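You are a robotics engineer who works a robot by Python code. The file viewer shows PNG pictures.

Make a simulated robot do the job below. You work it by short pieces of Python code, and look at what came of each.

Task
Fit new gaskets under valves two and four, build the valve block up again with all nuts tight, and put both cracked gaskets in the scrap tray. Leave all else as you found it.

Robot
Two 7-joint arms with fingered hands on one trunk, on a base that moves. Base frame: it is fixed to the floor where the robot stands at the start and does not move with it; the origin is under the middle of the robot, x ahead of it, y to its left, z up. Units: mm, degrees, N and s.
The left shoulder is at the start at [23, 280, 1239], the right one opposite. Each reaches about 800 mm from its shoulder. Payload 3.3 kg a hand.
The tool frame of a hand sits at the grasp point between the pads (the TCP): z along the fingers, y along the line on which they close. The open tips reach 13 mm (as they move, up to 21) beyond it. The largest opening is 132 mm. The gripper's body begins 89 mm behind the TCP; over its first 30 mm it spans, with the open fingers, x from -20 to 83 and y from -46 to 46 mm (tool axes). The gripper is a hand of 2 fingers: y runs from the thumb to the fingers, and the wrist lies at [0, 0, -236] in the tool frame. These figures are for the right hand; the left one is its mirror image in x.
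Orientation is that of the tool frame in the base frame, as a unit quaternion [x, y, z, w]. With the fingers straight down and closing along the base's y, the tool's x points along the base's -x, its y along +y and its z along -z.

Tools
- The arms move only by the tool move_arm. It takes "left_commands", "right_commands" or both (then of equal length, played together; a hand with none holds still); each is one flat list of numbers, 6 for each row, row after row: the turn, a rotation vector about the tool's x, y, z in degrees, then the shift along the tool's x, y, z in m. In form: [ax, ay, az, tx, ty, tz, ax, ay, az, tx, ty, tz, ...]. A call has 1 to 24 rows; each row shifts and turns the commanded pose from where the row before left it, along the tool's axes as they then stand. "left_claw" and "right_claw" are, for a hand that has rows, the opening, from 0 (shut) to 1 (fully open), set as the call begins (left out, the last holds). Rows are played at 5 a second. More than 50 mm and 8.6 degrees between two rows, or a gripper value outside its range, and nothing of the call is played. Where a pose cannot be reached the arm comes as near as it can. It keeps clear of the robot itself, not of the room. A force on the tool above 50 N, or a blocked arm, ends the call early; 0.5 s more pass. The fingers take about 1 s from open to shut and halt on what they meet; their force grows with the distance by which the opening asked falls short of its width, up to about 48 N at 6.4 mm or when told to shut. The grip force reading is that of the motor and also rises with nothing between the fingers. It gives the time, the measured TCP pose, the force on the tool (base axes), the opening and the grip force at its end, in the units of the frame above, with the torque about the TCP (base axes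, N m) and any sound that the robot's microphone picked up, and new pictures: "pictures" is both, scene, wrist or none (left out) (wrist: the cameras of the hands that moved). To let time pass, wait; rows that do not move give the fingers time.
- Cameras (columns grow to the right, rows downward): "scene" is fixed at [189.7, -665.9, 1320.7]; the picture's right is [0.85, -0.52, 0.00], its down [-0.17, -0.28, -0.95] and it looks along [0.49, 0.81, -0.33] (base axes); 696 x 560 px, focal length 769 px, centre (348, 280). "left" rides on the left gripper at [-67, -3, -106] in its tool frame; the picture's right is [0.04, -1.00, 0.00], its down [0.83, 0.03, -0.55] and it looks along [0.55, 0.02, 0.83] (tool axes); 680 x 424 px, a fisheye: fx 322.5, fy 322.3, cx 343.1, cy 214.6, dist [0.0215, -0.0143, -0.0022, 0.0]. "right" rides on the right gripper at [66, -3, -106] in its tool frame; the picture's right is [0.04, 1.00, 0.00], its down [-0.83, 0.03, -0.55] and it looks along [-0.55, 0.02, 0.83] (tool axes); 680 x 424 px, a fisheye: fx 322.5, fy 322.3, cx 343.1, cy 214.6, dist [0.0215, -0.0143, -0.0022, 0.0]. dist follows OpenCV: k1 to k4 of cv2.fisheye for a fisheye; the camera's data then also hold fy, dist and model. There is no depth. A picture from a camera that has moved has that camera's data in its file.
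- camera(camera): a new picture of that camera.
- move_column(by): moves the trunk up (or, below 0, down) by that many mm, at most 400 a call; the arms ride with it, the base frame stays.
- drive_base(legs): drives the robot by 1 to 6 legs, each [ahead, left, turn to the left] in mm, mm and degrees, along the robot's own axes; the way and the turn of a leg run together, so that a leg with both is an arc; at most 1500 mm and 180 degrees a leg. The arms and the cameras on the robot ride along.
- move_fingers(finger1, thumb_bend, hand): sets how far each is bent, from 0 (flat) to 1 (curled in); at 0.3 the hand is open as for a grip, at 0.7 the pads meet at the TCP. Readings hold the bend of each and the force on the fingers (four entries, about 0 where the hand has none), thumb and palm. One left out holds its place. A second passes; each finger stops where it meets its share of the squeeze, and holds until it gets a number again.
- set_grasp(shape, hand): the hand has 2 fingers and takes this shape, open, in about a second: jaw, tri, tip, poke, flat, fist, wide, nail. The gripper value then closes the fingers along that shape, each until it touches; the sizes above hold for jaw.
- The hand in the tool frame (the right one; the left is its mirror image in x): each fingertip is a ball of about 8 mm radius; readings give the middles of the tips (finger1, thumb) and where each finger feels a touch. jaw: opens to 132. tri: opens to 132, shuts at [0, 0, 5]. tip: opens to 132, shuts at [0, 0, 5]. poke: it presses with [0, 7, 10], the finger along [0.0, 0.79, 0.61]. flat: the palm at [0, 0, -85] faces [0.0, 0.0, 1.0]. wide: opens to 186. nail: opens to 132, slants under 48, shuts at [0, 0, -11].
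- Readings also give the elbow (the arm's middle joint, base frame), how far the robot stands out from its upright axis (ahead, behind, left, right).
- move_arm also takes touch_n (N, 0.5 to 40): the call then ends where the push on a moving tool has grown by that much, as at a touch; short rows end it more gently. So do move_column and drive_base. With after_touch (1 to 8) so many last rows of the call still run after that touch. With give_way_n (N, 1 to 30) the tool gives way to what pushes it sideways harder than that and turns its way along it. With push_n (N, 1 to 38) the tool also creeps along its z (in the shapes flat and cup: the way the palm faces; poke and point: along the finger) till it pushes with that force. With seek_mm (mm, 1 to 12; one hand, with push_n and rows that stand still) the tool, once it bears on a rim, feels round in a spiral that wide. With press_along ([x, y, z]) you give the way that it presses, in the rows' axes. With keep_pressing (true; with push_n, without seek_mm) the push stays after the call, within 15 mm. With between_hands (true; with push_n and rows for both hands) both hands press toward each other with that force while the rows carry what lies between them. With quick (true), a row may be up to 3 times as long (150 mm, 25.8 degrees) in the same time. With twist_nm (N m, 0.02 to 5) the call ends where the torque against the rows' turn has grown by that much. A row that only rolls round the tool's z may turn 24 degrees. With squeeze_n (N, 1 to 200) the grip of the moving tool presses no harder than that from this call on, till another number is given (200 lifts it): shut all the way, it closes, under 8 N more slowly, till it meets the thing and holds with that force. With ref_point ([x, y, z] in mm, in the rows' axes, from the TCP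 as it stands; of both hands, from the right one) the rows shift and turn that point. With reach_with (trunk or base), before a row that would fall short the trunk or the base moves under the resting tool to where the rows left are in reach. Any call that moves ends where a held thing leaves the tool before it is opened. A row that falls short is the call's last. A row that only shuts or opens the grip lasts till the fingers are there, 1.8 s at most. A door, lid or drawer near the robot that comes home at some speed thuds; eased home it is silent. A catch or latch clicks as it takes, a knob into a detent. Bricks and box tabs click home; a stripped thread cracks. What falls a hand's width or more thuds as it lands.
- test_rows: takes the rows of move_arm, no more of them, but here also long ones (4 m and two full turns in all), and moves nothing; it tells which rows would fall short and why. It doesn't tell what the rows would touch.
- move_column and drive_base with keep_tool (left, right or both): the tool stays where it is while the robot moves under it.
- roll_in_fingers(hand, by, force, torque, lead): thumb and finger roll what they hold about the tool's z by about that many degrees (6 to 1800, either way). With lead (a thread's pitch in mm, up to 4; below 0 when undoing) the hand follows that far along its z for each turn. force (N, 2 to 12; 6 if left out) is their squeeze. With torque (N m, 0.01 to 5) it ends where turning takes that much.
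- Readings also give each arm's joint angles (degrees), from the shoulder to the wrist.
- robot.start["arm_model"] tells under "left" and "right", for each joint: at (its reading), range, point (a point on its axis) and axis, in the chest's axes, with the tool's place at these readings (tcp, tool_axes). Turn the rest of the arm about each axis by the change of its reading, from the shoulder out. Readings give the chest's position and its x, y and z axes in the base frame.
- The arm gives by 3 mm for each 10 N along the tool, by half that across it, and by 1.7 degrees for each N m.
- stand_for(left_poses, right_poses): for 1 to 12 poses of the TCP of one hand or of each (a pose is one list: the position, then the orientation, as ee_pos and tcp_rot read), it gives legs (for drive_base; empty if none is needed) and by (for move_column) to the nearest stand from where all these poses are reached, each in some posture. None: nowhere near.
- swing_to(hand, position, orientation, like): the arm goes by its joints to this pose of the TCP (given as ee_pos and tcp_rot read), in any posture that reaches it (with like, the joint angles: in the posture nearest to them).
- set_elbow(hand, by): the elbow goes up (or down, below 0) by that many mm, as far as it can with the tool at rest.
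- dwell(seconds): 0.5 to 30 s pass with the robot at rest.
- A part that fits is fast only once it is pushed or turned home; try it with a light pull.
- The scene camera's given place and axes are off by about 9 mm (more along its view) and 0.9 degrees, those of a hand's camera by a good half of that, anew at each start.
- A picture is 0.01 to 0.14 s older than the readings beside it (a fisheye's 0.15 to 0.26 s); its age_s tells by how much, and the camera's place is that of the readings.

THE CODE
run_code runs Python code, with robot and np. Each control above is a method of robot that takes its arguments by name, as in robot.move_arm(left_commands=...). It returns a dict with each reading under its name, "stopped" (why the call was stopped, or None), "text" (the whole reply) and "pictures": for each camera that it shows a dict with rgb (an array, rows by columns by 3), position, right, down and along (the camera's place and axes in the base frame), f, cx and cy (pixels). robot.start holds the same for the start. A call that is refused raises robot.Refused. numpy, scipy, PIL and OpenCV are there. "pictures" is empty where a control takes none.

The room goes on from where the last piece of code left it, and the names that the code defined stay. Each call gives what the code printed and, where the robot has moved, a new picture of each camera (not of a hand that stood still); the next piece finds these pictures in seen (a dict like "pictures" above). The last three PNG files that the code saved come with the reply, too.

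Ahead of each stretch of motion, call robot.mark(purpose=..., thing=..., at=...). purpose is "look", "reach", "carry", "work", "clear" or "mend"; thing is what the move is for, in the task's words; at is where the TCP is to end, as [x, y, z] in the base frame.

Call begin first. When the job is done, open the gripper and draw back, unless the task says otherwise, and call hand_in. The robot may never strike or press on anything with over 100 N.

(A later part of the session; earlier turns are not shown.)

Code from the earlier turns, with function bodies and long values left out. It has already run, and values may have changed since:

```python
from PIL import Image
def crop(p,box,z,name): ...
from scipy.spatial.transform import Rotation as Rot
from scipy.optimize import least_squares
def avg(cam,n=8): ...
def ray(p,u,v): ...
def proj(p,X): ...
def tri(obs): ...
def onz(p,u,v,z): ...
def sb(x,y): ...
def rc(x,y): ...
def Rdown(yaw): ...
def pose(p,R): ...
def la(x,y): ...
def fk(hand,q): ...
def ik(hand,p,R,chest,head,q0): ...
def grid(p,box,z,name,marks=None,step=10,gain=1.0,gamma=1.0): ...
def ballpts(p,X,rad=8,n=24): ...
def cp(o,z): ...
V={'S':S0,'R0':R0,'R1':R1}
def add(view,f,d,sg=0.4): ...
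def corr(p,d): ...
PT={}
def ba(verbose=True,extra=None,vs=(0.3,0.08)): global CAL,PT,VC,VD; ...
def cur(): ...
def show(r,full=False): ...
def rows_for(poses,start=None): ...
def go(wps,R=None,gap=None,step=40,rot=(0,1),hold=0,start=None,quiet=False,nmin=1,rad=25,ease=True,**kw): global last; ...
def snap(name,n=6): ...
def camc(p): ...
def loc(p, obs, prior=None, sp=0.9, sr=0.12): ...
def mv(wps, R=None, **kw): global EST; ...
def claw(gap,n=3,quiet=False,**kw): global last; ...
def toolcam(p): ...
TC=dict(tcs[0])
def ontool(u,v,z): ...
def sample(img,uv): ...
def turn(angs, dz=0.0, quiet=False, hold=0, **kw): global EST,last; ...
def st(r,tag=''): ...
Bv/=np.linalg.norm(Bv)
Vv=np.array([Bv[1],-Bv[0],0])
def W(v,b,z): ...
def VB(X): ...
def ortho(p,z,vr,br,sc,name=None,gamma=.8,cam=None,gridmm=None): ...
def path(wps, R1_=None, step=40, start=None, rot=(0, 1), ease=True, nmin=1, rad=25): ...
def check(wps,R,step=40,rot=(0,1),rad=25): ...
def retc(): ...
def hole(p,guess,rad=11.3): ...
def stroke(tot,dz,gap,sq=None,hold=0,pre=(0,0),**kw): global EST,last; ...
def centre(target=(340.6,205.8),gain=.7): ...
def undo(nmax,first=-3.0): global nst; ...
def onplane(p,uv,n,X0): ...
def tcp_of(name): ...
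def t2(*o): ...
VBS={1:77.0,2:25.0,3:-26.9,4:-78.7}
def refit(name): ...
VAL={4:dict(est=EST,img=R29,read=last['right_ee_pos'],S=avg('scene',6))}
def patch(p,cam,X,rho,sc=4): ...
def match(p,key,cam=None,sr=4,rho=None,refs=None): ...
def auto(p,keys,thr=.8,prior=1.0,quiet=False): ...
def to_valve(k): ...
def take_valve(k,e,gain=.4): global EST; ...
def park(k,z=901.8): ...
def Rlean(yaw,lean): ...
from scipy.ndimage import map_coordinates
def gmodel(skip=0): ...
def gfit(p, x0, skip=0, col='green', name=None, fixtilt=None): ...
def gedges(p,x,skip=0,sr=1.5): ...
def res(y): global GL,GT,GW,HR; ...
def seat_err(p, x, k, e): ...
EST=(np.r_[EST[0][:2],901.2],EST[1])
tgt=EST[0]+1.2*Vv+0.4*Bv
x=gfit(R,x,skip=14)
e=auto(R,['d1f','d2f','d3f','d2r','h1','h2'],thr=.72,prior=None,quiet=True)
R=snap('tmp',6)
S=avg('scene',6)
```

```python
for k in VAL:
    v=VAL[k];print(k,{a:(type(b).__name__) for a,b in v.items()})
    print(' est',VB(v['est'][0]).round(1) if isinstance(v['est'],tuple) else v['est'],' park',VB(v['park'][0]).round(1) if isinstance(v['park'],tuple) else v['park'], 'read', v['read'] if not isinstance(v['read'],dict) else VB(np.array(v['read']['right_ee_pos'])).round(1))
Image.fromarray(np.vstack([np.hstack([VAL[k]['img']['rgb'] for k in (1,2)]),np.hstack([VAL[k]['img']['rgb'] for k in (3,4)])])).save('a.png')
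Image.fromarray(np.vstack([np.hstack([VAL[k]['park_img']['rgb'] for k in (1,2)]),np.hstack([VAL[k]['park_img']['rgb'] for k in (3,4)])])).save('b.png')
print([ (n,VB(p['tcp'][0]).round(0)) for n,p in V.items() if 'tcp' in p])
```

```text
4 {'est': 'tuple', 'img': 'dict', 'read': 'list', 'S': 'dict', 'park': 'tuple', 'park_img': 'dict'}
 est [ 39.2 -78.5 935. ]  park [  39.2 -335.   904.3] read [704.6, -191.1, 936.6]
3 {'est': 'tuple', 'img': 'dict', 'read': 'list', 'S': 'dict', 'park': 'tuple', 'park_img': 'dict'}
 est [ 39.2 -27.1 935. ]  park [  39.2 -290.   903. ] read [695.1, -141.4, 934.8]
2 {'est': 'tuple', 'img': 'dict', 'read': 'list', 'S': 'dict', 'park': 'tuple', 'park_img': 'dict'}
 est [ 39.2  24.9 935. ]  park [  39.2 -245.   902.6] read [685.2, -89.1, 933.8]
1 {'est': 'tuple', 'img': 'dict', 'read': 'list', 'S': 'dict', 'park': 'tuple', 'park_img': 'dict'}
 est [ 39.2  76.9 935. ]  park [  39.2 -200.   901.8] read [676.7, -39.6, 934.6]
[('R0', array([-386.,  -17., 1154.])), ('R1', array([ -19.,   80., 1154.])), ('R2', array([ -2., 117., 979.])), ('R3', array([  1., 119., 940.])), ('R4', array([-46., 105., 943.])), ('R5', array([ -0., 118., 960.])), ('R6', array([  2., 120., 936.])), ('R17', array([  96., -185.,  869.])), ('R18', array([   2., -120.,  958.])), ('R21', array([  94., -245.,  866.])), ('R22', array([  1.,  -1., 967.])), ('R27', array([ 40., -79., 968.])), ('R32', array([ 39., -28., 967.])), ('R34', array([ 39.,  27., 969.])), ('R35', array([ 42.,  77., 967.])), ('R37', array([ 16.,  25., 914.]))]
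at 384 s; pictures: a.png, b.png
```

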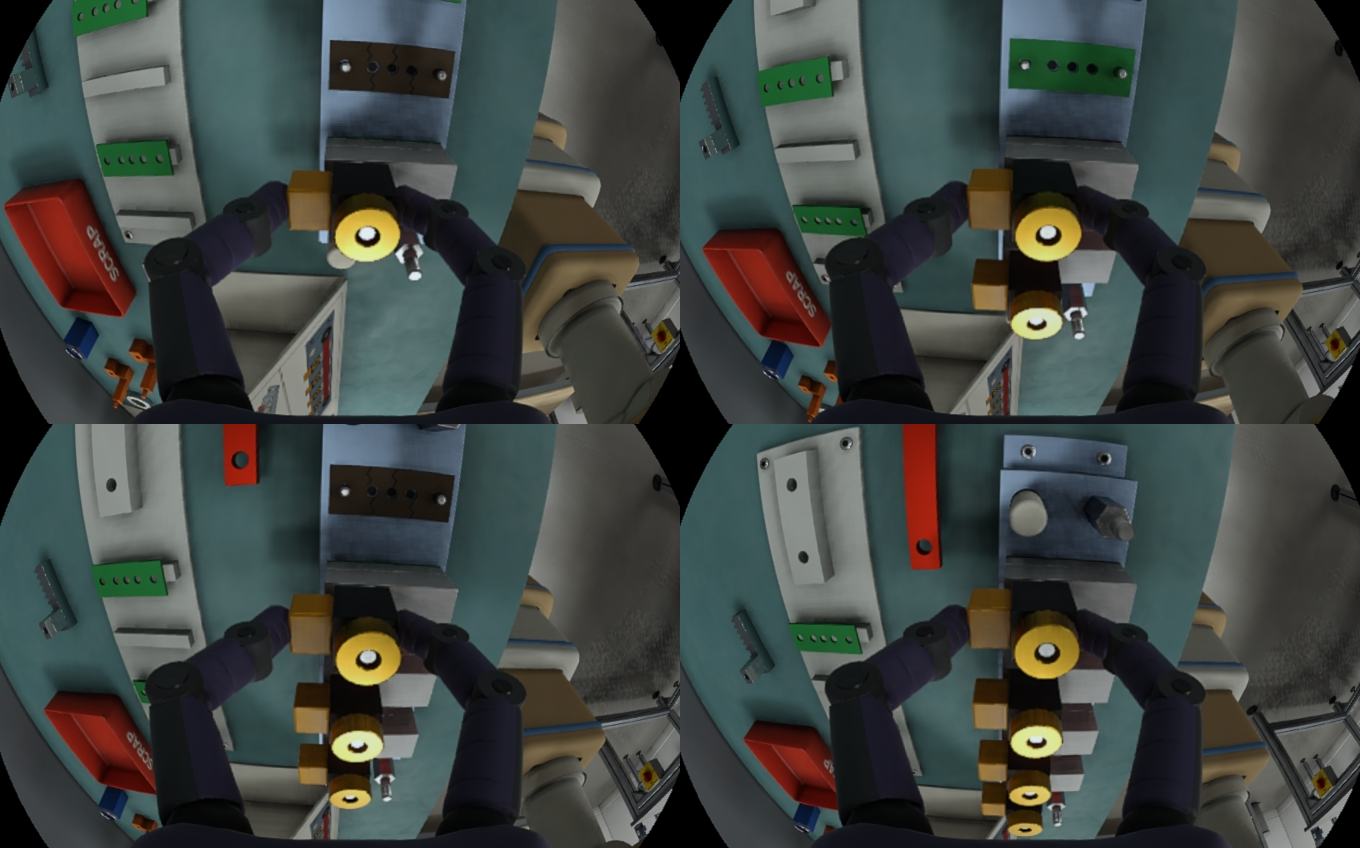

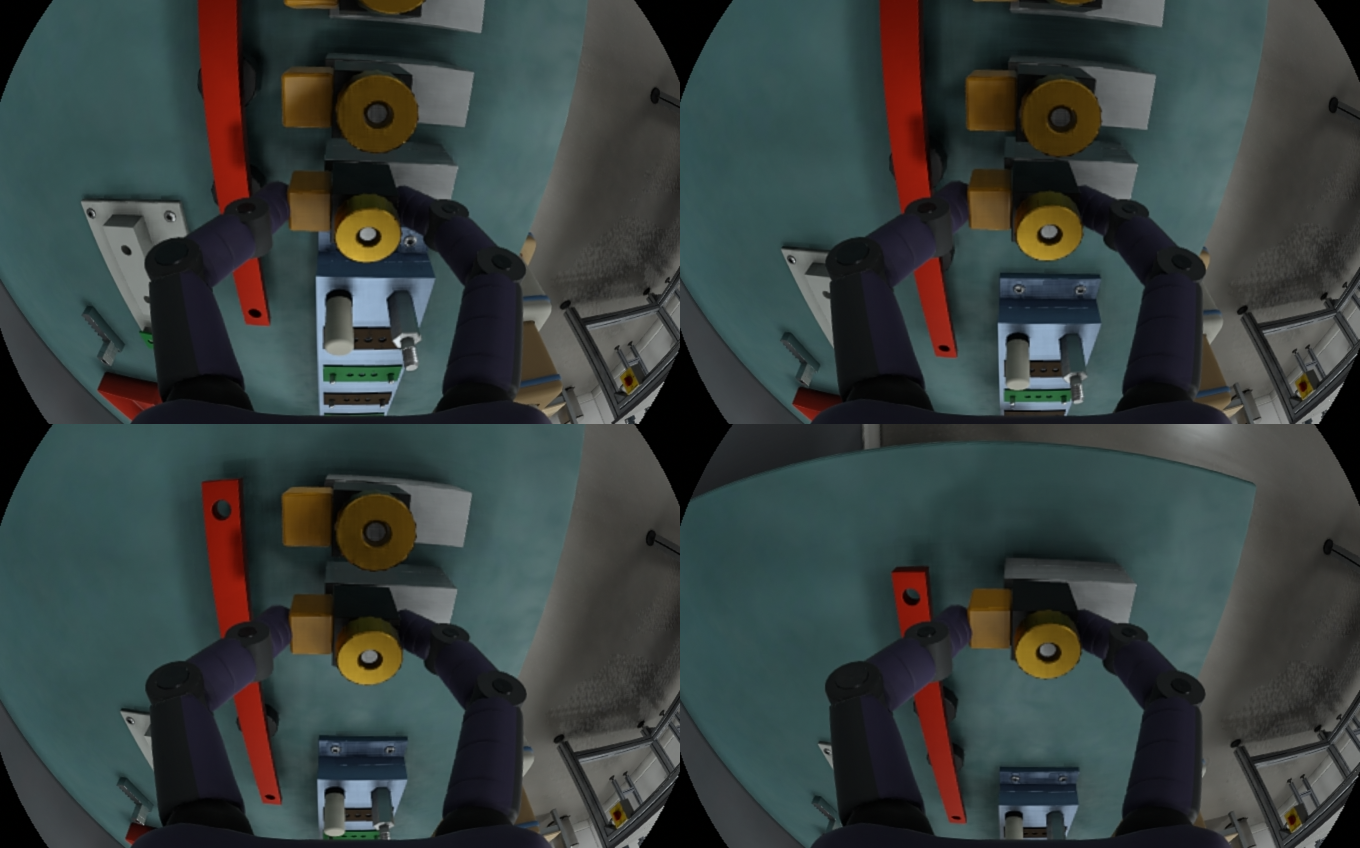

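```python
p=EST[0].copy()
r=mv([np.r_[p[:2],948]],step=22,quiet=True);print(r['stopped'],r['right_contact_force'])
RV=VAL[1]['park'][1]
robot.mark(purpose="reach",thing="valve one",at=list(map(float,VAL[1]['park'][0])))
r=mv([np.r_[p[:2],970],W(39.2,-200,970),W(39.2,-200,936)],R=RV,gap=54,step=40,rot=(0.05,.85),hold=2,rad=25)
R=snap('tmp',6);V.pop('tmp')
Image.fromarray(R['rgb']).save('a.png')
print([k for k in PT])
```

```text
None [0.7, -0.4, 0.0]
t 388.9 pos [ 727.9 -310.6  936.7] yaw/tilt [100.87  -0.31   0.19] F [0.0, 0.0, -0.2] M [-0.05, 0.02, 0.02] gap 53.8 grip 0.0 ff [0.0, 0.1, 0.0, 0.0, 0.0, 0.1] tips [[0.3, 35.2, 5.4], [0.2, -34.9, 5.1]] q [122.6, 68.6, -132.9, 100.9, -74.8, 8.2, -61.3] stopped None
   | left_mean force: [-0.14, -0.52, 0.11]
   | right_mean force: [0.51, -0.29, -0.92]
   | right joints allow a turn about the tool's z of: [230.0, -110.0]
   reading-est [-0.   0.2  0.7] [ 0.19 -0.31 -0.09]
['nutL', 'nutR', 'b1', 'b2', 'b3', 'b4', 'dot1', 'dot2', 'dot3', 'dot4', 'h1', 'h2', 'pl3', 'scrR1', 'scrR2', 'pl', 'pl2', 'scrL1', 'scrL2', 'silL', 'silR', 'pl4', 'gR0', 'gR1', 'gR2', 'gR3', 'gR4', 'gL0', 'gL1', 'gL2', 'gL3', 'gL4', 'mRR', 'pRR', 'pRRb', 'jRR', 'blkFR', 'rackFR', 'nutLp', 'barFR', 'barFRb', 'mFR', 'studL', 'studR', 'd4r', 'd4f', 'c4FR', 'c4FL', 'c4RL', 'q2r', 'q2m', 'q2f', 'd2r', 'd2f', 'c2RR', 'c2FR', 'c2FL', 'c2RL', 'd3f', 'd1f']
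at 389 s; pictures: scene, right, a.png
```

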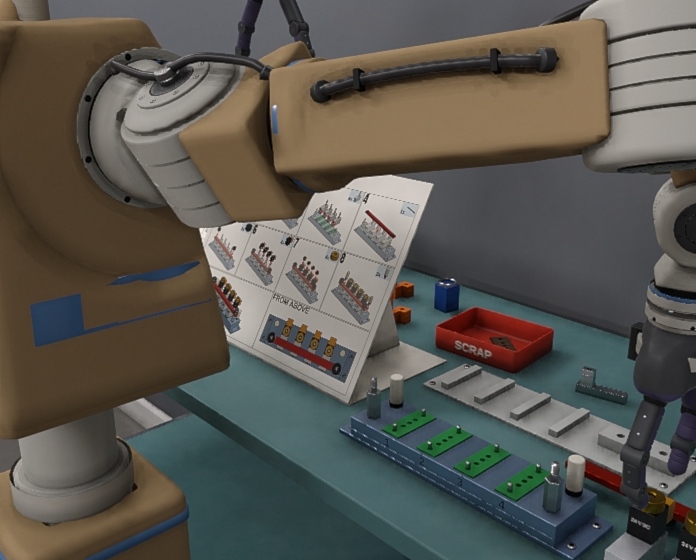

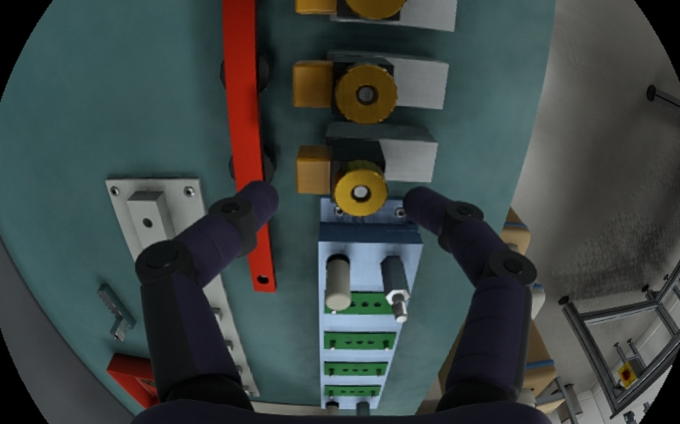

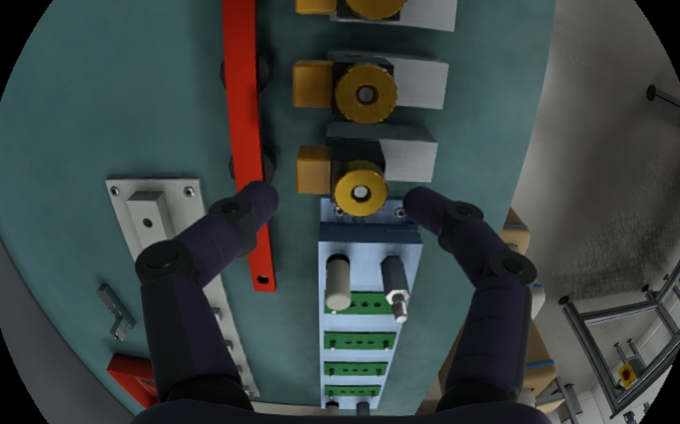

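```python
def ringfit(p,x0,rad=None,name=None):
    # brass nut: centre of the top face in the tool frame, from its outer rim and its bore
    im=p['rgb'].astype(np.float32);g=(im[...,0]+im[...,1])/2-im[...,2]
    t=np.radians(np.arange(0,360,5.));D=np.c_[np.cos(t),np.sin(t),0*t]
    x=np.array(x0,float);rr=np.array(rad if rad is not None else RN,float)
    # far half of the outer rim, whole bore
    so=D[:,0]<.1
    for sr in(6,3,2,1.5):
        def pts(x,rr): return np.r_[x+D[so]*rr[0],x+D*rr[1]]
        N=np.r_[D[so],-D];P=pts(x,rr)
        uv=proj(TC,P);n=proj(TC,P+.1*N)-uv;n/=np.linalg.norm(n,axis=1)[:,None]
        s=np.arange(-sr,sr+.01,.1);Q=uv[:,None]+n[:,None]*s[None,:,None]
        G=map_coordinates(g,[Q[...,1],Q[...,0]],order=3);d=-np.gradient(G,axis=1);k=d.argmax(1);E=uv+n*s[k][:,None];w=d.max(1)>.4
        if rad is None:
            o=least_squares(lambda y:((proj(TC,pts(y,rr))-E)*n).sum(1)[w]/.3,x,loss='cauchy',f_scale=2);x=o.x
        else:
            o=least_squares(lambda y:((proj(TC,pts(np.r_[y[:2],x[2]],y[2:]))-E)*n).sum(1)[w]/.3,np.r_[x[:2],rr],loss='cauchy',f_scale=2);x[:2]=o.x[:2];rr=o.x[2:]
    if name: 
        c=proj(TC,x).astype(int);grid(p,(c[0]-45,c[1]-45,c[0]+45,c[1]+45),8,name,[proj(TC,pts(x,rr))],gamma=.7)
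    return x,rr,np.median(np.abs(o.fun))
for k in (1,2,3,4):
    print(k,[np.round(a,2) for a in ringfit(VAL[k]['img'],[0,9.4,-18],rad=[11,4.3],name='b.png')],[np.round(a,2) for a in ringfit(VAL[k]['park_img'],[0,9.4,-18],rad=[11,4.3])])
print([np.round(a,2) for a in ringfit(R,[0,9.4,15.5],rad=[11,4.3],name='a.png')])
```

```text
1 [array([ -1.35,  10.22, -18.  ]), array([12.55,  4.45]), np.float64(0.72)] [array([ -1.68,  10.49, -18.  ]), array([12.5 ,  4.57]), np.float64(0.66)]
2 [array([ -0.96,  10.49, -18.  ]), array([12.65,  4.58]), np.float64(0.7)] [array([ -0.65,  10.89, -18.  ]), array([12.52,  4.65]), np.float64(0.68)]
3 [array([ -1.2 ,  10.59, -18.  ]), array([12.46,  4.57]), np.float64(0.73)] [array([ -1.09,  11.02, -18.  ]), array([12.29,  4.58]), np.float64(0.67)]
4 [array([  1.88,   9.74, -18.  ]), array([12.24,  4.55]), np.float64(0.65)] [array([  2.12,  10.19, -18.  ]), array([12.22,  4.53]), np.float64(0.7)]
[array([-1.86,  9.47, 15.5 ]), array([12.38,  4.5 ]), np.float64(0.36)]
at 389 s; pictures: b.png, a.png
```

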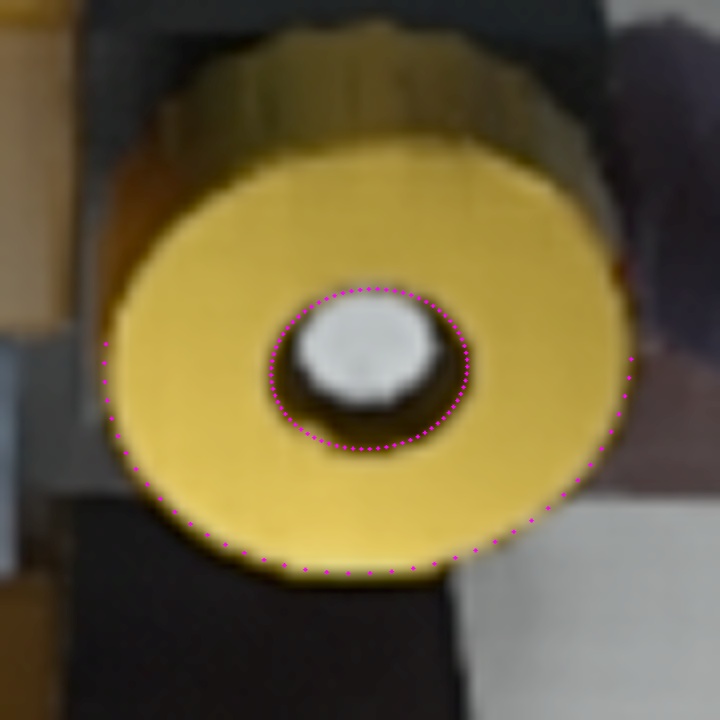

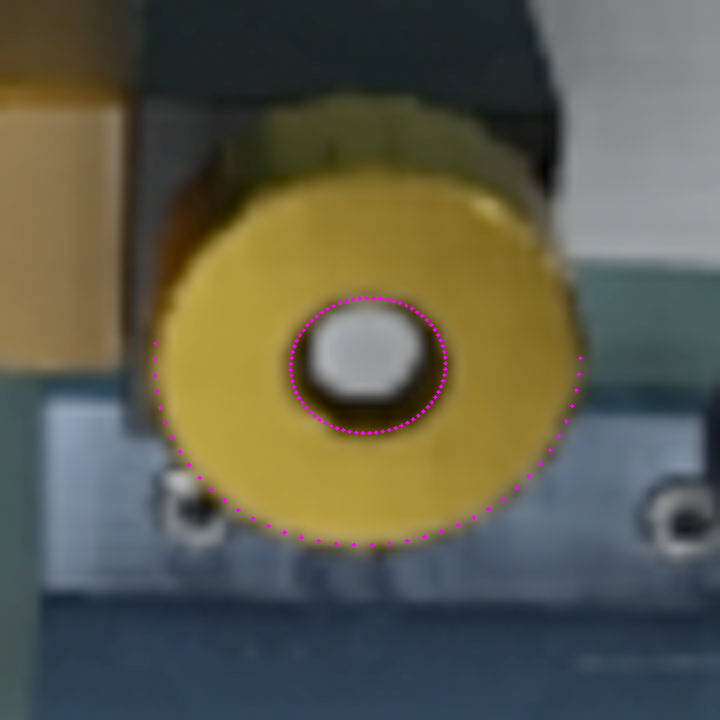

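```python
r=mv([W(39.6,-199.7,902.2)],step=16,hold=1,quiet=True)
r=claw(0,n=3,squeeze_n=25)
R=snap('tmp',6);V.pop('tmp')
print([np.round(a,2) for a in ringfit(R,[0,9.4,-18],rad=[11,4.3])])
def side(p,q,box,z,name,gamma=.7):
    Image.fromarray(np.hstack([grid(p,box,z,None,gamma=gamma),grid(q,box,z,None,gamma=gamma)])).save(name)
side(VAL[1]['img'],R,(275,125,470,280),4,'a.png')
```

```text
t 391.8 pos [ 728.2 -311.2  901. ] yaw/tilt [100.87  -0.23   0.1 ] F [-0.4, 0.2, -0.3] M [0.0, 0.0, 0.01] gap 39.1 grip 24.8 ff [22.2, 0.0, 0.1, 0.0, 22.5, 0.0] tips [[0.4, 26.8, 5.9], [-0.2, -26.9, 4.3]] q [113.3, 68.6, -129.7, 99.1, -70.0, 4.8, -61.9] stopped None
   | left_mean force: [0.1, 0.03, 0.17]
   | right_mean force: [0.29, -0.07, 0.16]
   | right_touch: [[-0.4, 22.0, 5.3], [-0.4, -21.7, 4.2]]
   | right joints allow a turn about the tool's z of: [240.0, -110.0]
   reading-est [-0.1 -0.8 -1.2]
[array([ -3.02,  10.91, -18.  ]), array([12.64,  4.66]), np.float64(0.64)]
at 392 s; pictures: scene, right, a.png
```

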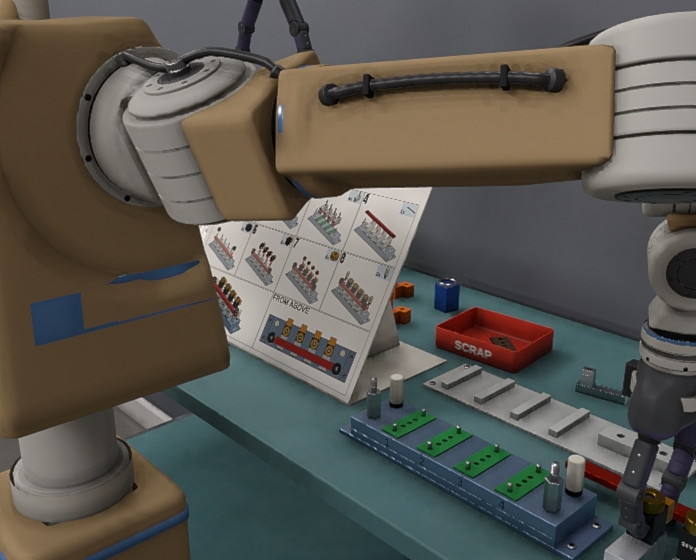

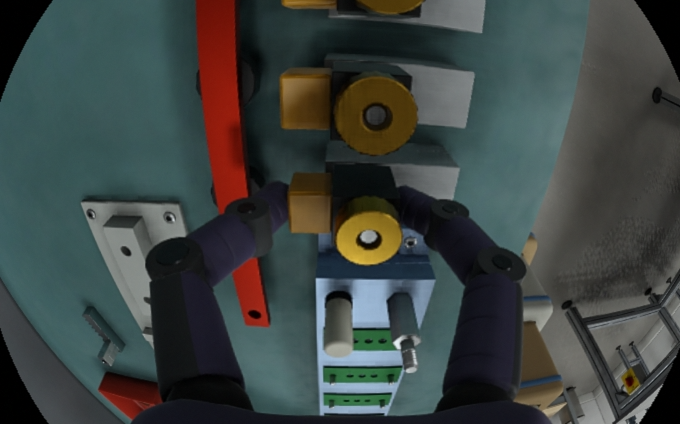

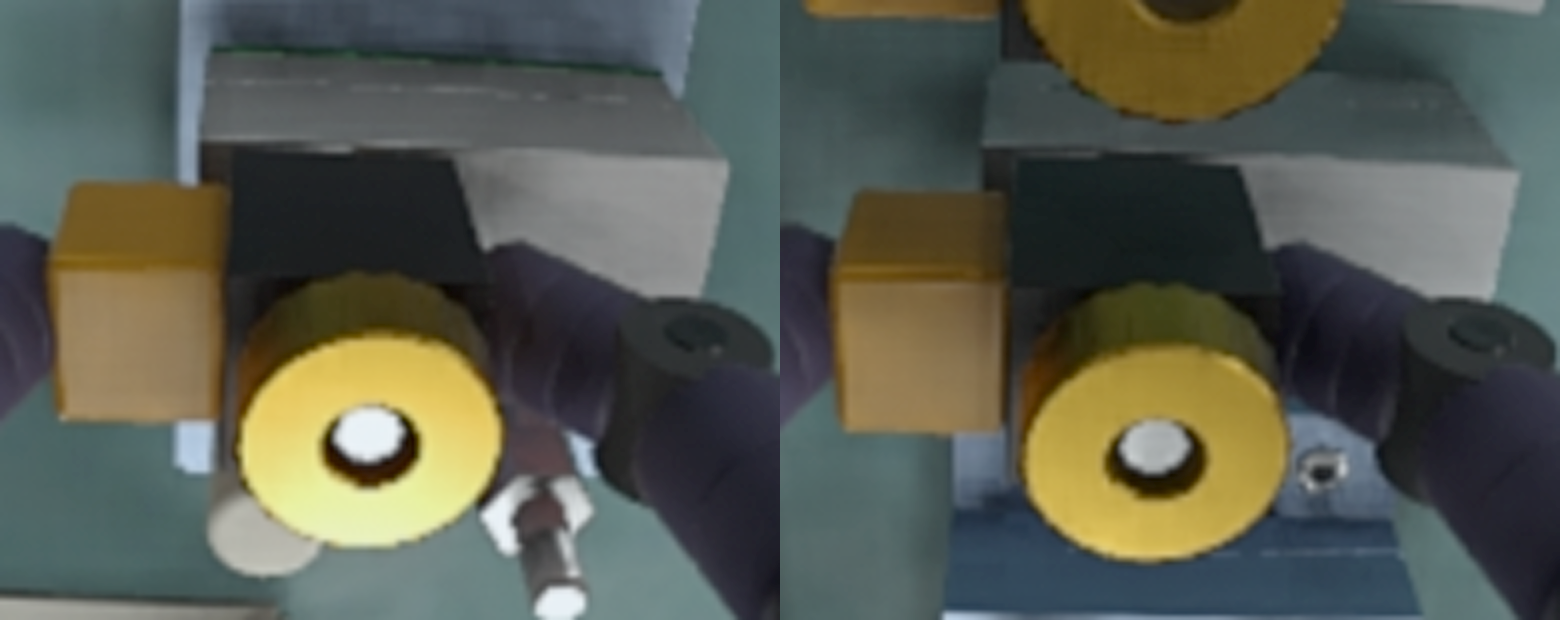

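```python
robot.mark(purpose="carry",thing="valve one",at=list(map(float,W(39.2,76.9,935))))
p=EST[0].copy()
r=mv([np.r_[p[:2],1002],W(39.4,76.2,1002),W(39.4,76.2,950)],step=42,hold=2,rad=22)
R=snap('tmp',8);V.pop('tmp')
S=avg('scene',6)
print([np.round(a,2) for a in ringfit(R,[0,9.4,-18],rad=[11,4.3])])
side(VAL[1]['img'],R,(275,25,470,290),4,'a.png')
side(VAL[1]['S'],S,(350,330,490,470),5,'b.png')
```

```text
t 394.8 pos [677.8 -39.8 952.4] yaw/tilt [100.87  -0.23   0.1 ] F [-0.2, 1.3, -2.5] M [0.03, -0.05, 0.04] gap 39.0 grip 25.0 ff [22.1, 0.0, 0.1, 0.1, 22.2, 0.1] tips [[0.4, 26.8, 5.9], [-0.2, -26.9, 4.3]] q [113.7, 28.3, -117.3, 120.9, -66.1, 8.7, -0.8] stopped None
   | left_mean force: [-0.05, -0.03, 0.1]
   | right_mean force: [0.36, 0.23, -2.59]
   | right_touch: [[0.0, 21.4, 4.7], [-0.1, -22.5, 4.2]]
   | right joints allow a turn about the tool's z of: [170.0, -170.0]
   reading-est [ 2.2 -0.2  2.4] [ 0.1  -0.23 -0.09]
[array([ -2.95,  11.03, -18.  ]), array([12.79,  4.5 ]), np.float64(0.65)]
at 395 s; pictures: scene, right, a.png, b.png
```

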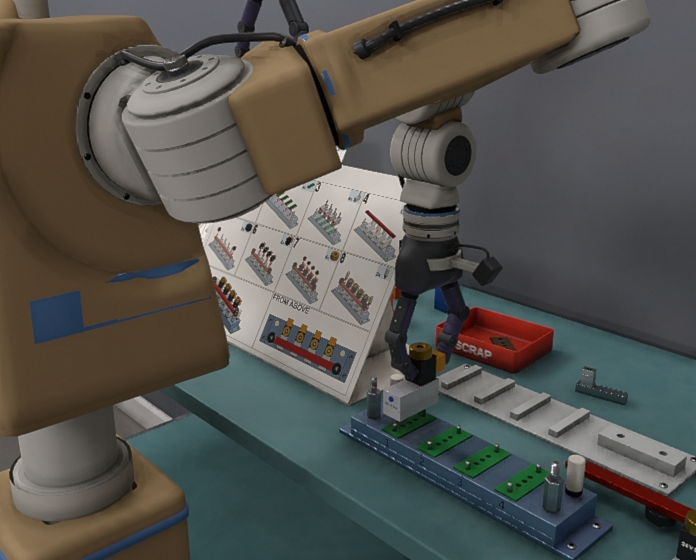

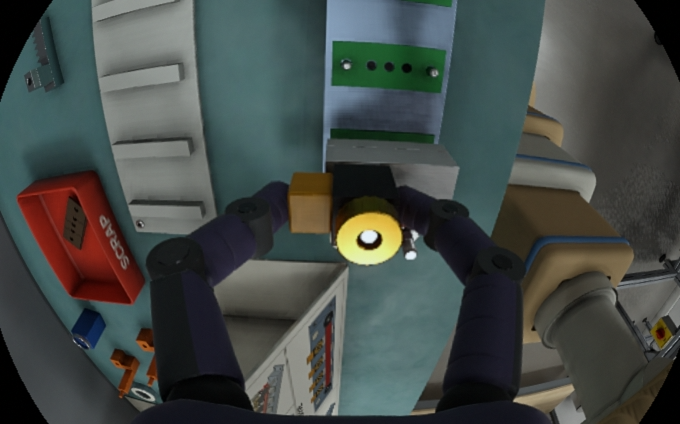

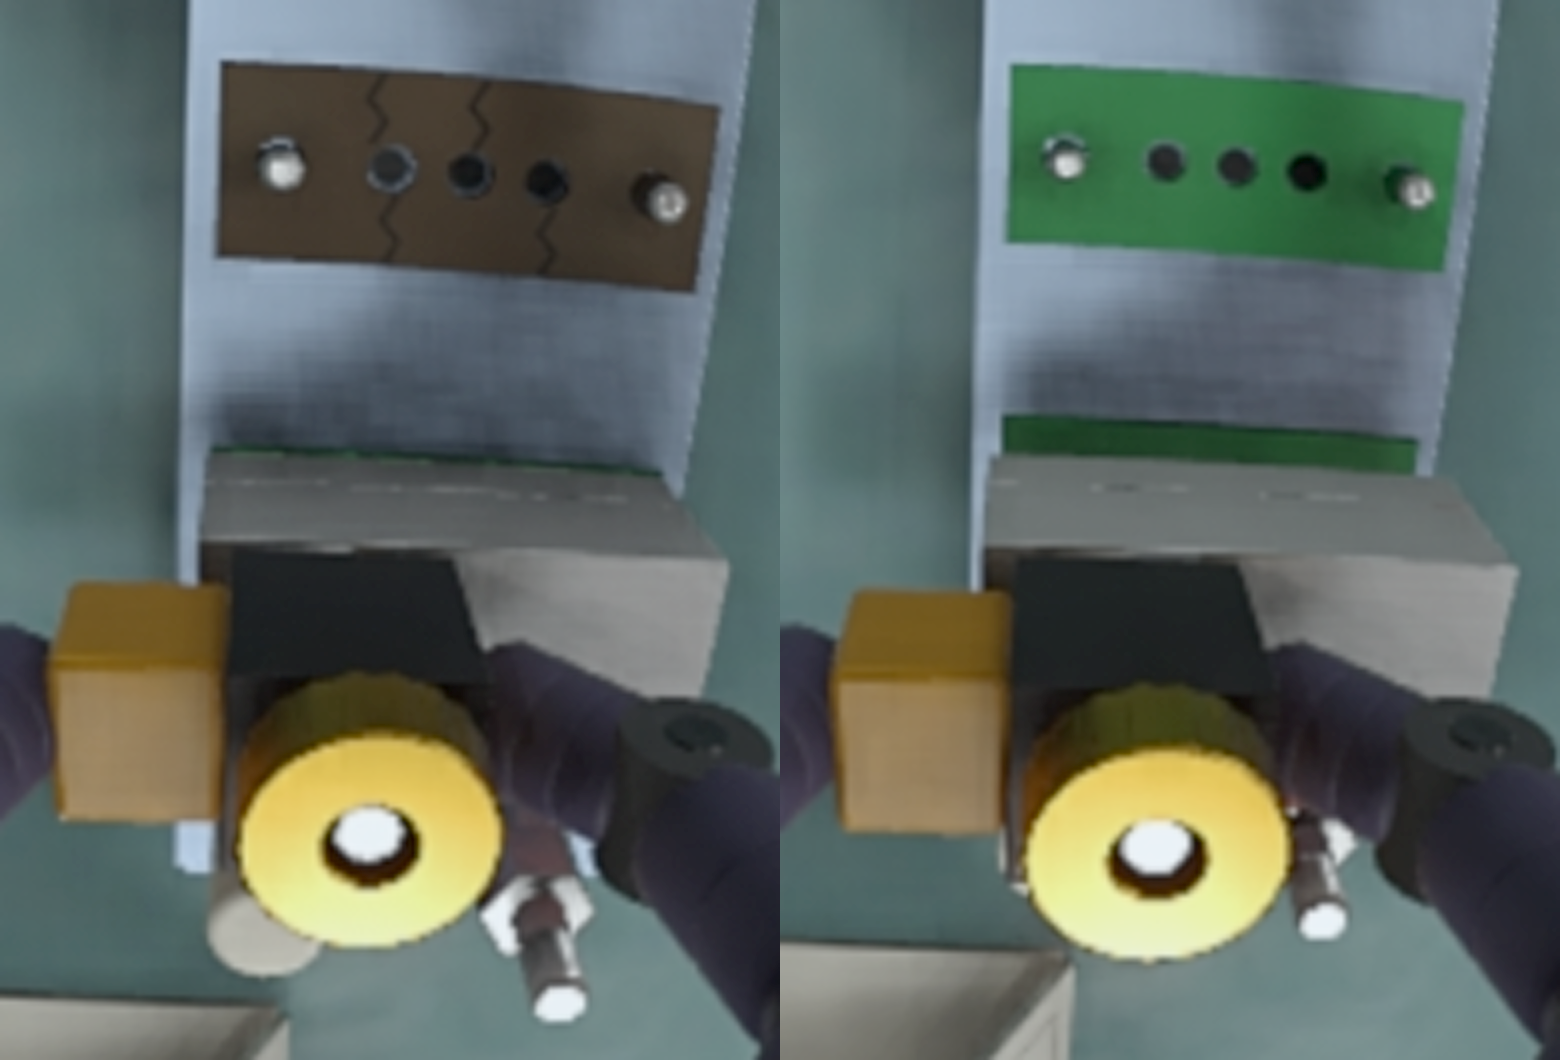

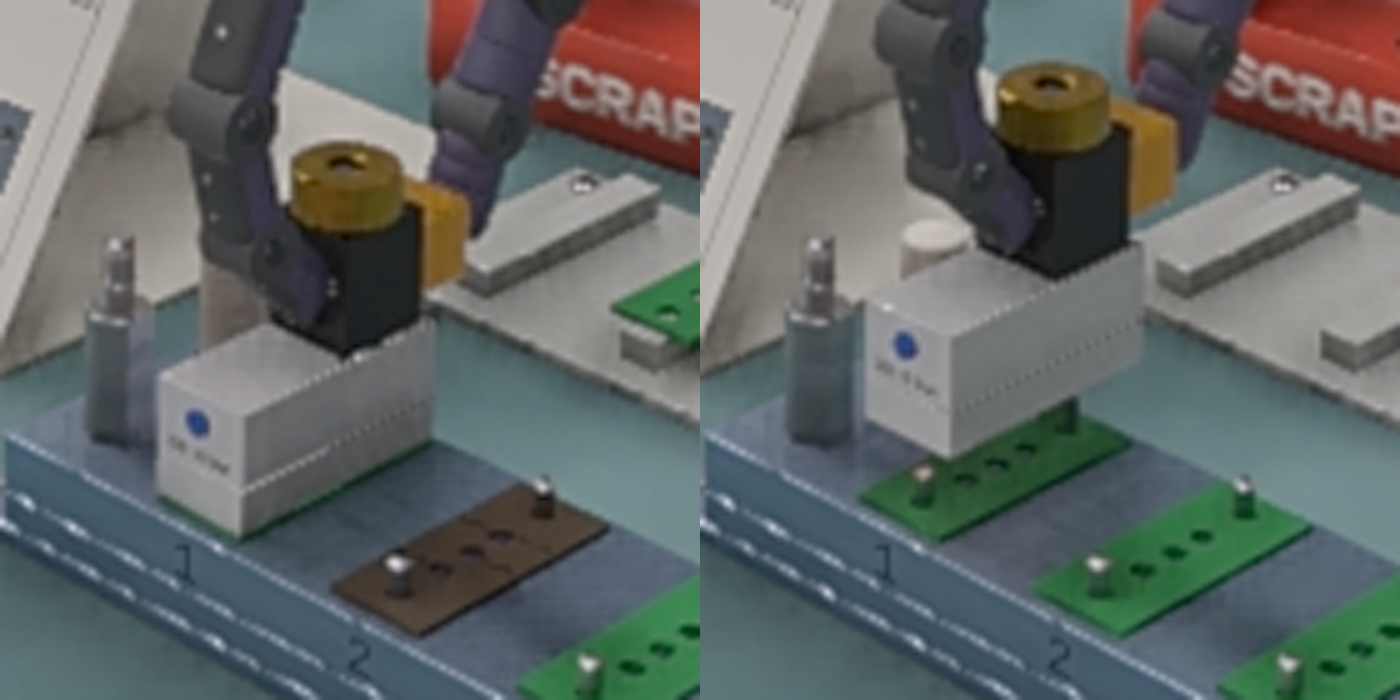

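```python
def seg(a,b,n): 
    a=np.array(a,float);b=np.array(b,float);t=np.linspace(.08,.92,n)[:,None];return a+(b-a)*t,np.tile((b-a)/np.linalg.norm(b-a),(n,1))
def vmodel(cam):
    # points (v, b, z above gasket) and edge directions
    f,r_,w,h=-15.3,47.3,12.5,31.7
    L=[seg((f,-w,0),(r_,-w,0),24),seg((f,-w,0),(f,-w,h),12),seg((r_,-w,0),(r_,-w,h),12)]
    if cam=='hand':
        L+=[seg((f,-w,h),(14,-w,h),10),seg((f,-w,h),(f,3,h),10),seg((18.5,-11,h),(18.5,-11,60),8),seg((20,-11,h),(40,-11,h),6)]
        t=np.radians(np.arange(0,181,8.));L.append((np.c_[29.6+12.5*np.cos(t),12.5*np.sin(t),0*t+71.2],np.c_[-np.sin(t),np.cos(t),0*t]))
    else:
        L+=[seg((f,-w,0),(f,w,0),10),seg((f,w,0),(f,w,h),10),seg((f,w,h),(10,w,h),8),seg((f,-w,h),(f,w,h),8)]
    return np.vstack([l[0] for l in L]),np.vstack([l[1] for l in L])
MB=np.c_[Vv,Bv,[0,0,1]]
def vpts(k,y,Q):
    c=np.array([16.2,0,0]);Q2=Rot.from_rotvec(np.radians(y[3:])).apply(Q-c)+c+y[:3]
    return W(0,VBS[k],882.5)+Q2@MB.T
def edges(p,cam,k,y,Q,T,sr):
    im=p['rgb'].astype(np.float32)
    uv=proj(cam,vpts(k,y,Q));t=proj(cam,vpts(k,y,Q+.1*T))-uv;t/=np.linalg.norm(t,axis=1)[:,None];n=np.c_[-t[:,1],t[:,0]]
    s=np.arange(-sr,sr+.01,.1);G=0
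    for a in(-1,0,1):
        X=uv[:,None]+n[:,None]*s[None,:,None]+a*t[:,None]
        G=G+np.stack([map_coordinates(im[...,c],[X[...,1],X[...,0]],order=3) for c in range(3)],-1)/3
    d=np.linalg.norm(np.gradient(G,axis=1),axis=2)*np.exp(-.5*(s/(sr*1.2))**2);j=d.argmax(1)
    return uv+n*s[j][:,None],n,(d.max(1)>.5)&(j>0)&(j<len(s)-1)
def vfit(k,views,y0,srs=(5,3,2,1.5),name=None,pr=(5,5,5,1.5,1.5,1.5)):
    y=np.array(y0,float)
    for sr in srs:
        ob=[(cam,Q)+edges(p,cam,k,y,Q,T,sr*sc) for p,cam,Q,T,sc in views]
        def res(y): return np.concatenate([((proj(cam,vpts(k,y,Q))-E)*n).sum(1)[w]/.3 for cam,Q,E,n,w in ob]+[(y-y0)/pr])
        o=least_squares(res,y,loss='cauchy',f_scale=1.5 if sr<3 else 4);y=o.x
    sd=np.sqrt(np.diag(np.linalg.pinv(o.jac.T@o.jac)))
    return y,sd,np.median(np.abs(o.fun))
def vshow(k,p,cam,Q,y,z=5):
    uv=proj(cam,vpts(k,y,Q));c=((uv.min(0)+uv.max(0))/2).astype(int)
    return grid(p,(c[0]-80,c[1]-75,c[0]+80,c[1]+75),z,None,[uv],gamma=.7)
KEYS=['d1f','d2f','d2r','d3f','d4f','d4r','studL','studR','silL','silR','scrR1','scrR2','pl','pl2','pl3','pl4','h1','h2']
ref=VAL[1]['img'];print(ref.keys())
e0=auto(ref,KEYS,thr=.72,prior=None)
e1=auto(R,KEYS,thr=.72,prior=None)
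QH,TH=vmodel('hand');QS,TS=vmodel('scene')
Image.fromarray(np.hstack([vshow(1,ref,ref['cam'],QH,np.zeros(6)),vshow(1,VAL[1]['S'],VC['S'],QS,np.zeros(6))])).save('a.png')
```

```text
dict_keys(['position', 'right', 'down', 'along', 'f', 'cx', 'cy', 'fy', 'dist', 'model', 'age_s', 'rgb', 'tcp', 'tips'])
   d2f [441.7  75.3] 0.97 [-0.6 -0.6] R35
   d2r [345.7  67.1] 0.95 [-0.1 -0.7] R35
   studL [414.3 276.2] 0.96 [-0.5  1.4] R34
   pl3 [128.2 234.5] 0.89 [1.8 0.4] R35
   pl4 [200.4 238.5] 0.25 [-0.  -0.7] R2
offset from reading [-0.17  0.76 -1.79  0.01  0.01 -0.06] res [-0.   0.4 -0.4  0.5  0.3 -1.   0.2  0.1]
fit [ 40.5  76.8 932.8] est [ 39.4  76.2 950. ]
   d2f [434.1  72.5] 0.94 [ 0.2 -1. ] R35
   d2r [346.7  65.5] 0.91 [ 0.4 -0.9] R35
   studL [410.1 255.8] 0.98 [ 0.1 -0.4] R35
   silL [346.9 244.1] 0.59 [-1.9  2.7] R2
   pl3 [139.5 223.7] 0.95 [ 1.  -0.3] R35
offset from reading [-0.46  0.81 -0.58 -0.02  0.01  0.04] res [-0.   0.5  0.1  0.1 -0.  -0.3  0.1 -0.2]
fit [ 41.3  76.5 951.8] est [ 39.4  76.2 950. ]
at 395 s; pictures: a.png
```

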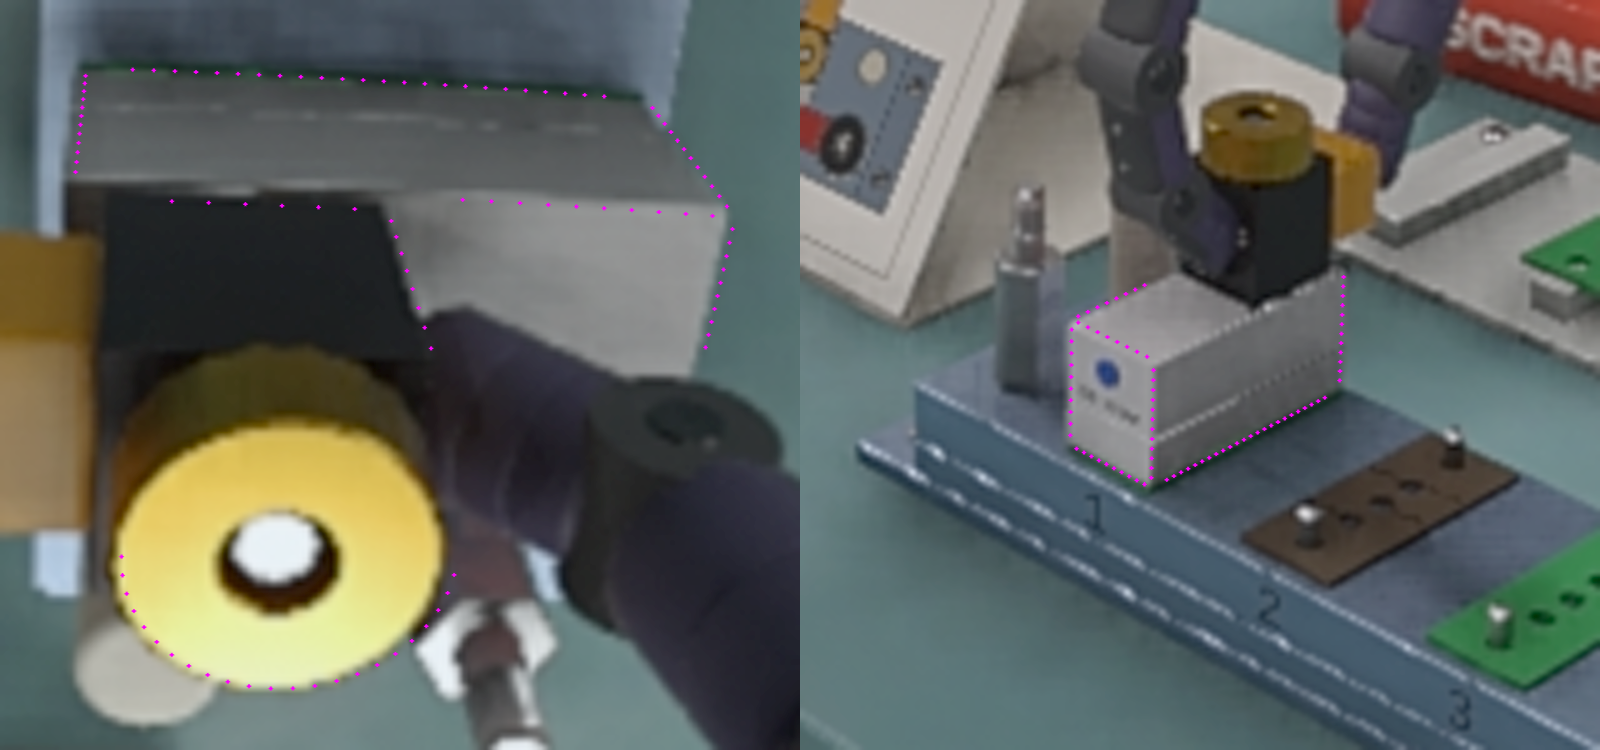

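```python
SEGH=[24,12,12,10,10,8,6,23];SEGS=[24,12,12,10,10,8,8]
def tune(k,p,cam,Q,T,segs):
    Q=Q.copy();y=np.zeros(6)
    for sr in(3,1.5):
        E,n,w=edges(p,cam,k,y,Q,T,sr);uv=proj(cam,vpts(k,y,Q));off=((E-uv)*n).sum(1)
        i=0
        for m in segs:
            s=slice(i,i+m);i+=m;t=np.linspace(-1,1,m);ww=w[s]
            if ww.sum()<4: continue
            Bm=np.c_[0*t+1,t] if m!=23 else np.c_[0*t+1,t,t*t,t**3]
            c=least_squares(lambda c:np.r_[(Bm@c-off[s])[ww],c[1:]*.3],np.zeros(Bm.shape[1]),loss='cauchy',f_scale=.3).x
            J=np.stack([((proj(cam,vpts(k,y,Q[s]+d*.1))-uv[s])*n[s]).sum(1)/.1 for d in np.eye(3)],1)
            Q[s]+=J*((Bm@c)/(J*J).sum(1))[:,None]
    return Q
MOD={}
def prep(k):
    ref=VAL[k]['img'];e=auto(ref,KEYS,thr=.75,prior=None,quiet=True)
    MOD[k]=dict(QH=tune(k,ref,ref['cam'],QH,TH,SEGH),QS=tune(k,VAL[k]['S'],VC['S'],QS,TS,SEGS),e=e)
def voff(k,R,S,y0=None,name='a.png',scene=True):
    e=auto(R,KEYS,thr=.75,prior=None,quiet=True);m=MOD[k]
    if y0 is None: y0=np.r_[VB(e)-VB(m['e']),0,0,0]
    vh=(R,R['cam'],m['QH'],TH,1);vs=(S,VC['S'],m['QS'],TS,.7)
    y,sd,md=vfit(k,[vh],y0);print('hand ',y.round(2),sd.round(2),md.round(2))
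    if scene:
        ys,sd,md=vfit(k,[vs],y,srs=(3,2,1.5),pr=(2,2,2,1,1,1));print('scene',ys.round(2),sd.round(2),md.round(2))
        y,sd,md=vfit(k,[vh,vs],y,srs=(3,2,1.5));print('both ',y.round(2),sd.round(2),md.round(2))
    hs=np.array([VB(vpts(k,y,np.array([[v,0,0.]]))[0])-[v,VBS[k],890.7] for v in(-7.5,40)]);print('holes minus dowel tips',hs.round(2).tolist())
    if name: Image.fromarray(np.hstack([vshow(k,R,R['cam'],m['QH'],y),vshow(k,S,VC['S'],m['QS'],y)])).save(name)
    return y
prep(1)
y=voff(1,R,S)
```

```text
offset from reading [-0.17  0.76 -1.79  0.01  0.01 -0.06] res [-0.   0.4 -0.4  0.5  0.3 -1.   0.2  0.1]
fit [ 40.5  76.8 932.8] est [ 39.4  76.2 950. ]
offset from reading [-0.46  0.81 -0.58 -0.02  0.01  0.04] res [-0.   0.5  0.1  0.1 -0.  -0.3  0.1 -0.2]
fit [ 41.3  76.5 951.8] est [ 39.4  76.2 950. ]
hand  [ 1.94 -2.32 21.62  1.08 -1.16 -0.1 ] [0.11 0.07 0.2  0.13 0.1  0.14] 0.73
scene [ 1.12 -1.31 19.75 -0.53 -1.   -0.43] [1.1  0.98 0.82 0.5  0.2  0.19] 0.19
both  [ 0.57 -1.64 19.64 -0.12 -0.3   0.  ] [0.06 0.05 0.07 0.08 0.07 0.1 ] 0.58
holes minus dowel tips [[0.57, -1.64, 11.31], [0.57, -1.64, 11.56]]
at 395 s; pictures: a.png
```

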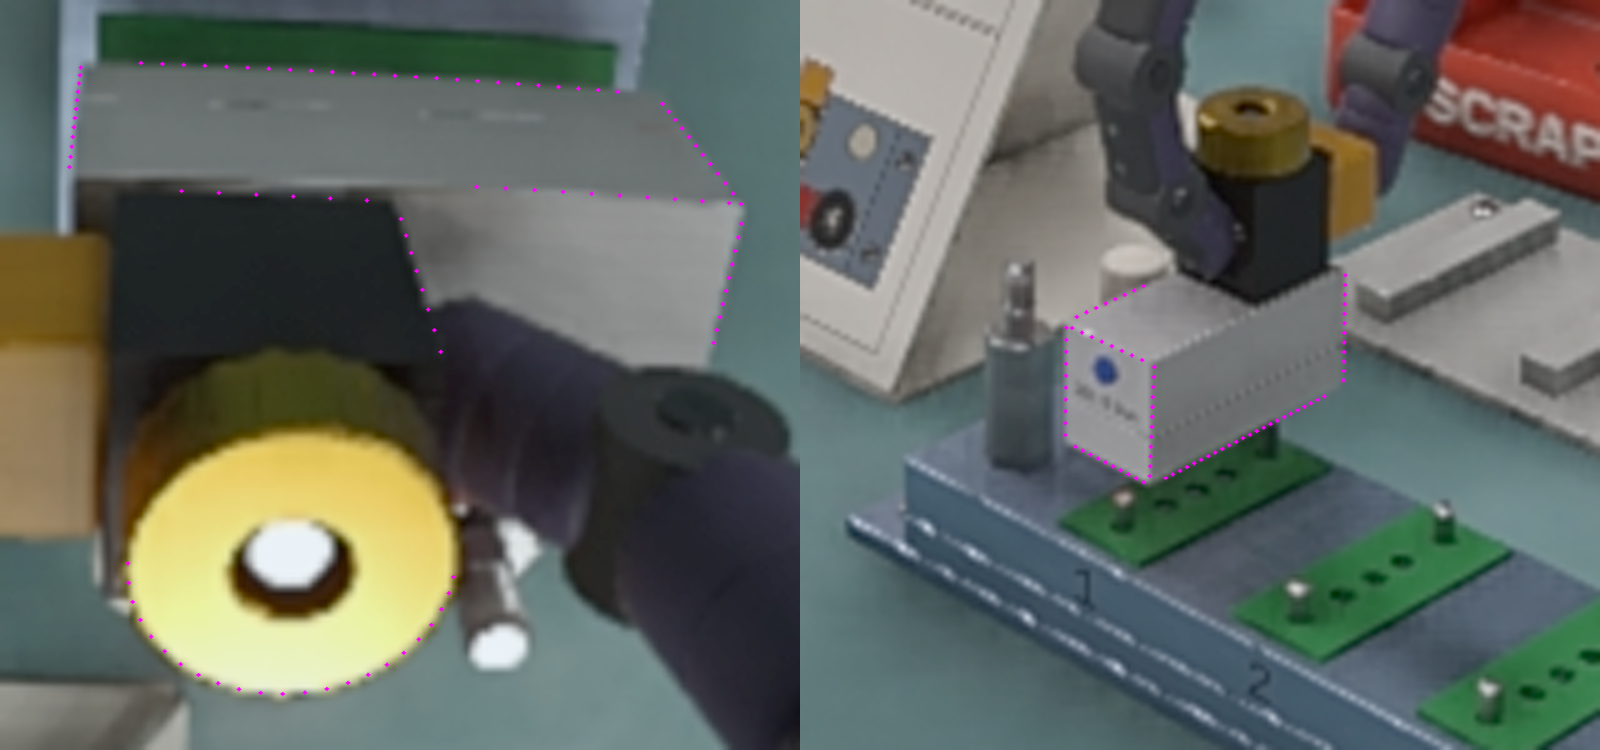

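```python
def look(k,y0=None,n=6,**kw):
    global R,S
    R=snap('tmp',n);V.pop('tmp');S=avg('scene',n)
    return voff(k,R,S,y0,**kw)
def fz(r): 
    f=np.array(r.get('right_mean force',r['right_contact_force']));print('t',r['t'],'pos',VB(np.array(r['right_ee_pos'])).round(1),'est',VB(EST[0]).round(1),'F(v,b,z)',(f@MB).round(2),'M',(np.array(r['right_moment'])@MB).round(2),'gap',r['right_finger_gap'],r['stopped'],[l for l in r['text'].split('\n') if 'sound' in l or 'heard' in l or 'micro' in l])
r=mv([EST[0]+MB@[-.4,1.1,-9.5]],step=5,hold=3,quiet=True);fz(r)
y=look(1,y+[-.4,1.1,-10,0,0,0])
```

```text
t 395.8 pos [ 39.   77.3 942.5] est [ 39.   77.3 940.5] F(v,b,z) [-0.04  0.01 -2.38] M [0.01 0.02 0.02] gap 39.0 None []
offset from reading [-0.19  0.61 -0.95 -0.02 -0.04 -0.03] res [ 0.   0.4  0.   0.4  0.1 -0.9 -0.3  0.2]
fit [ 39.   77.9 941.6] est [ 39.   77.3 940.5]
hand  [-0.97  0.42  7.68 -0.3  -0.35  0.19] [0.07 0.06 0.15 0.11 0.07 0.12] 0.63
scene [-0.35  0.78  7.82 -0.41 -0.38  0.07] [0.98 0.9  0.76 0.49 0.22 0.21] 0.21
both  [-0.89  0.32  8.13 -0.06 -0.35  0.1 ] [0.06 0.05 0.06 0.08 0.06 0.1 ] 0.5
holes minus dowel tips [[-0.89, 0.28, -0.22], [-0.89, 0.36, 0.07]]
at 396 s; pictures: scene, right, a.png
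```

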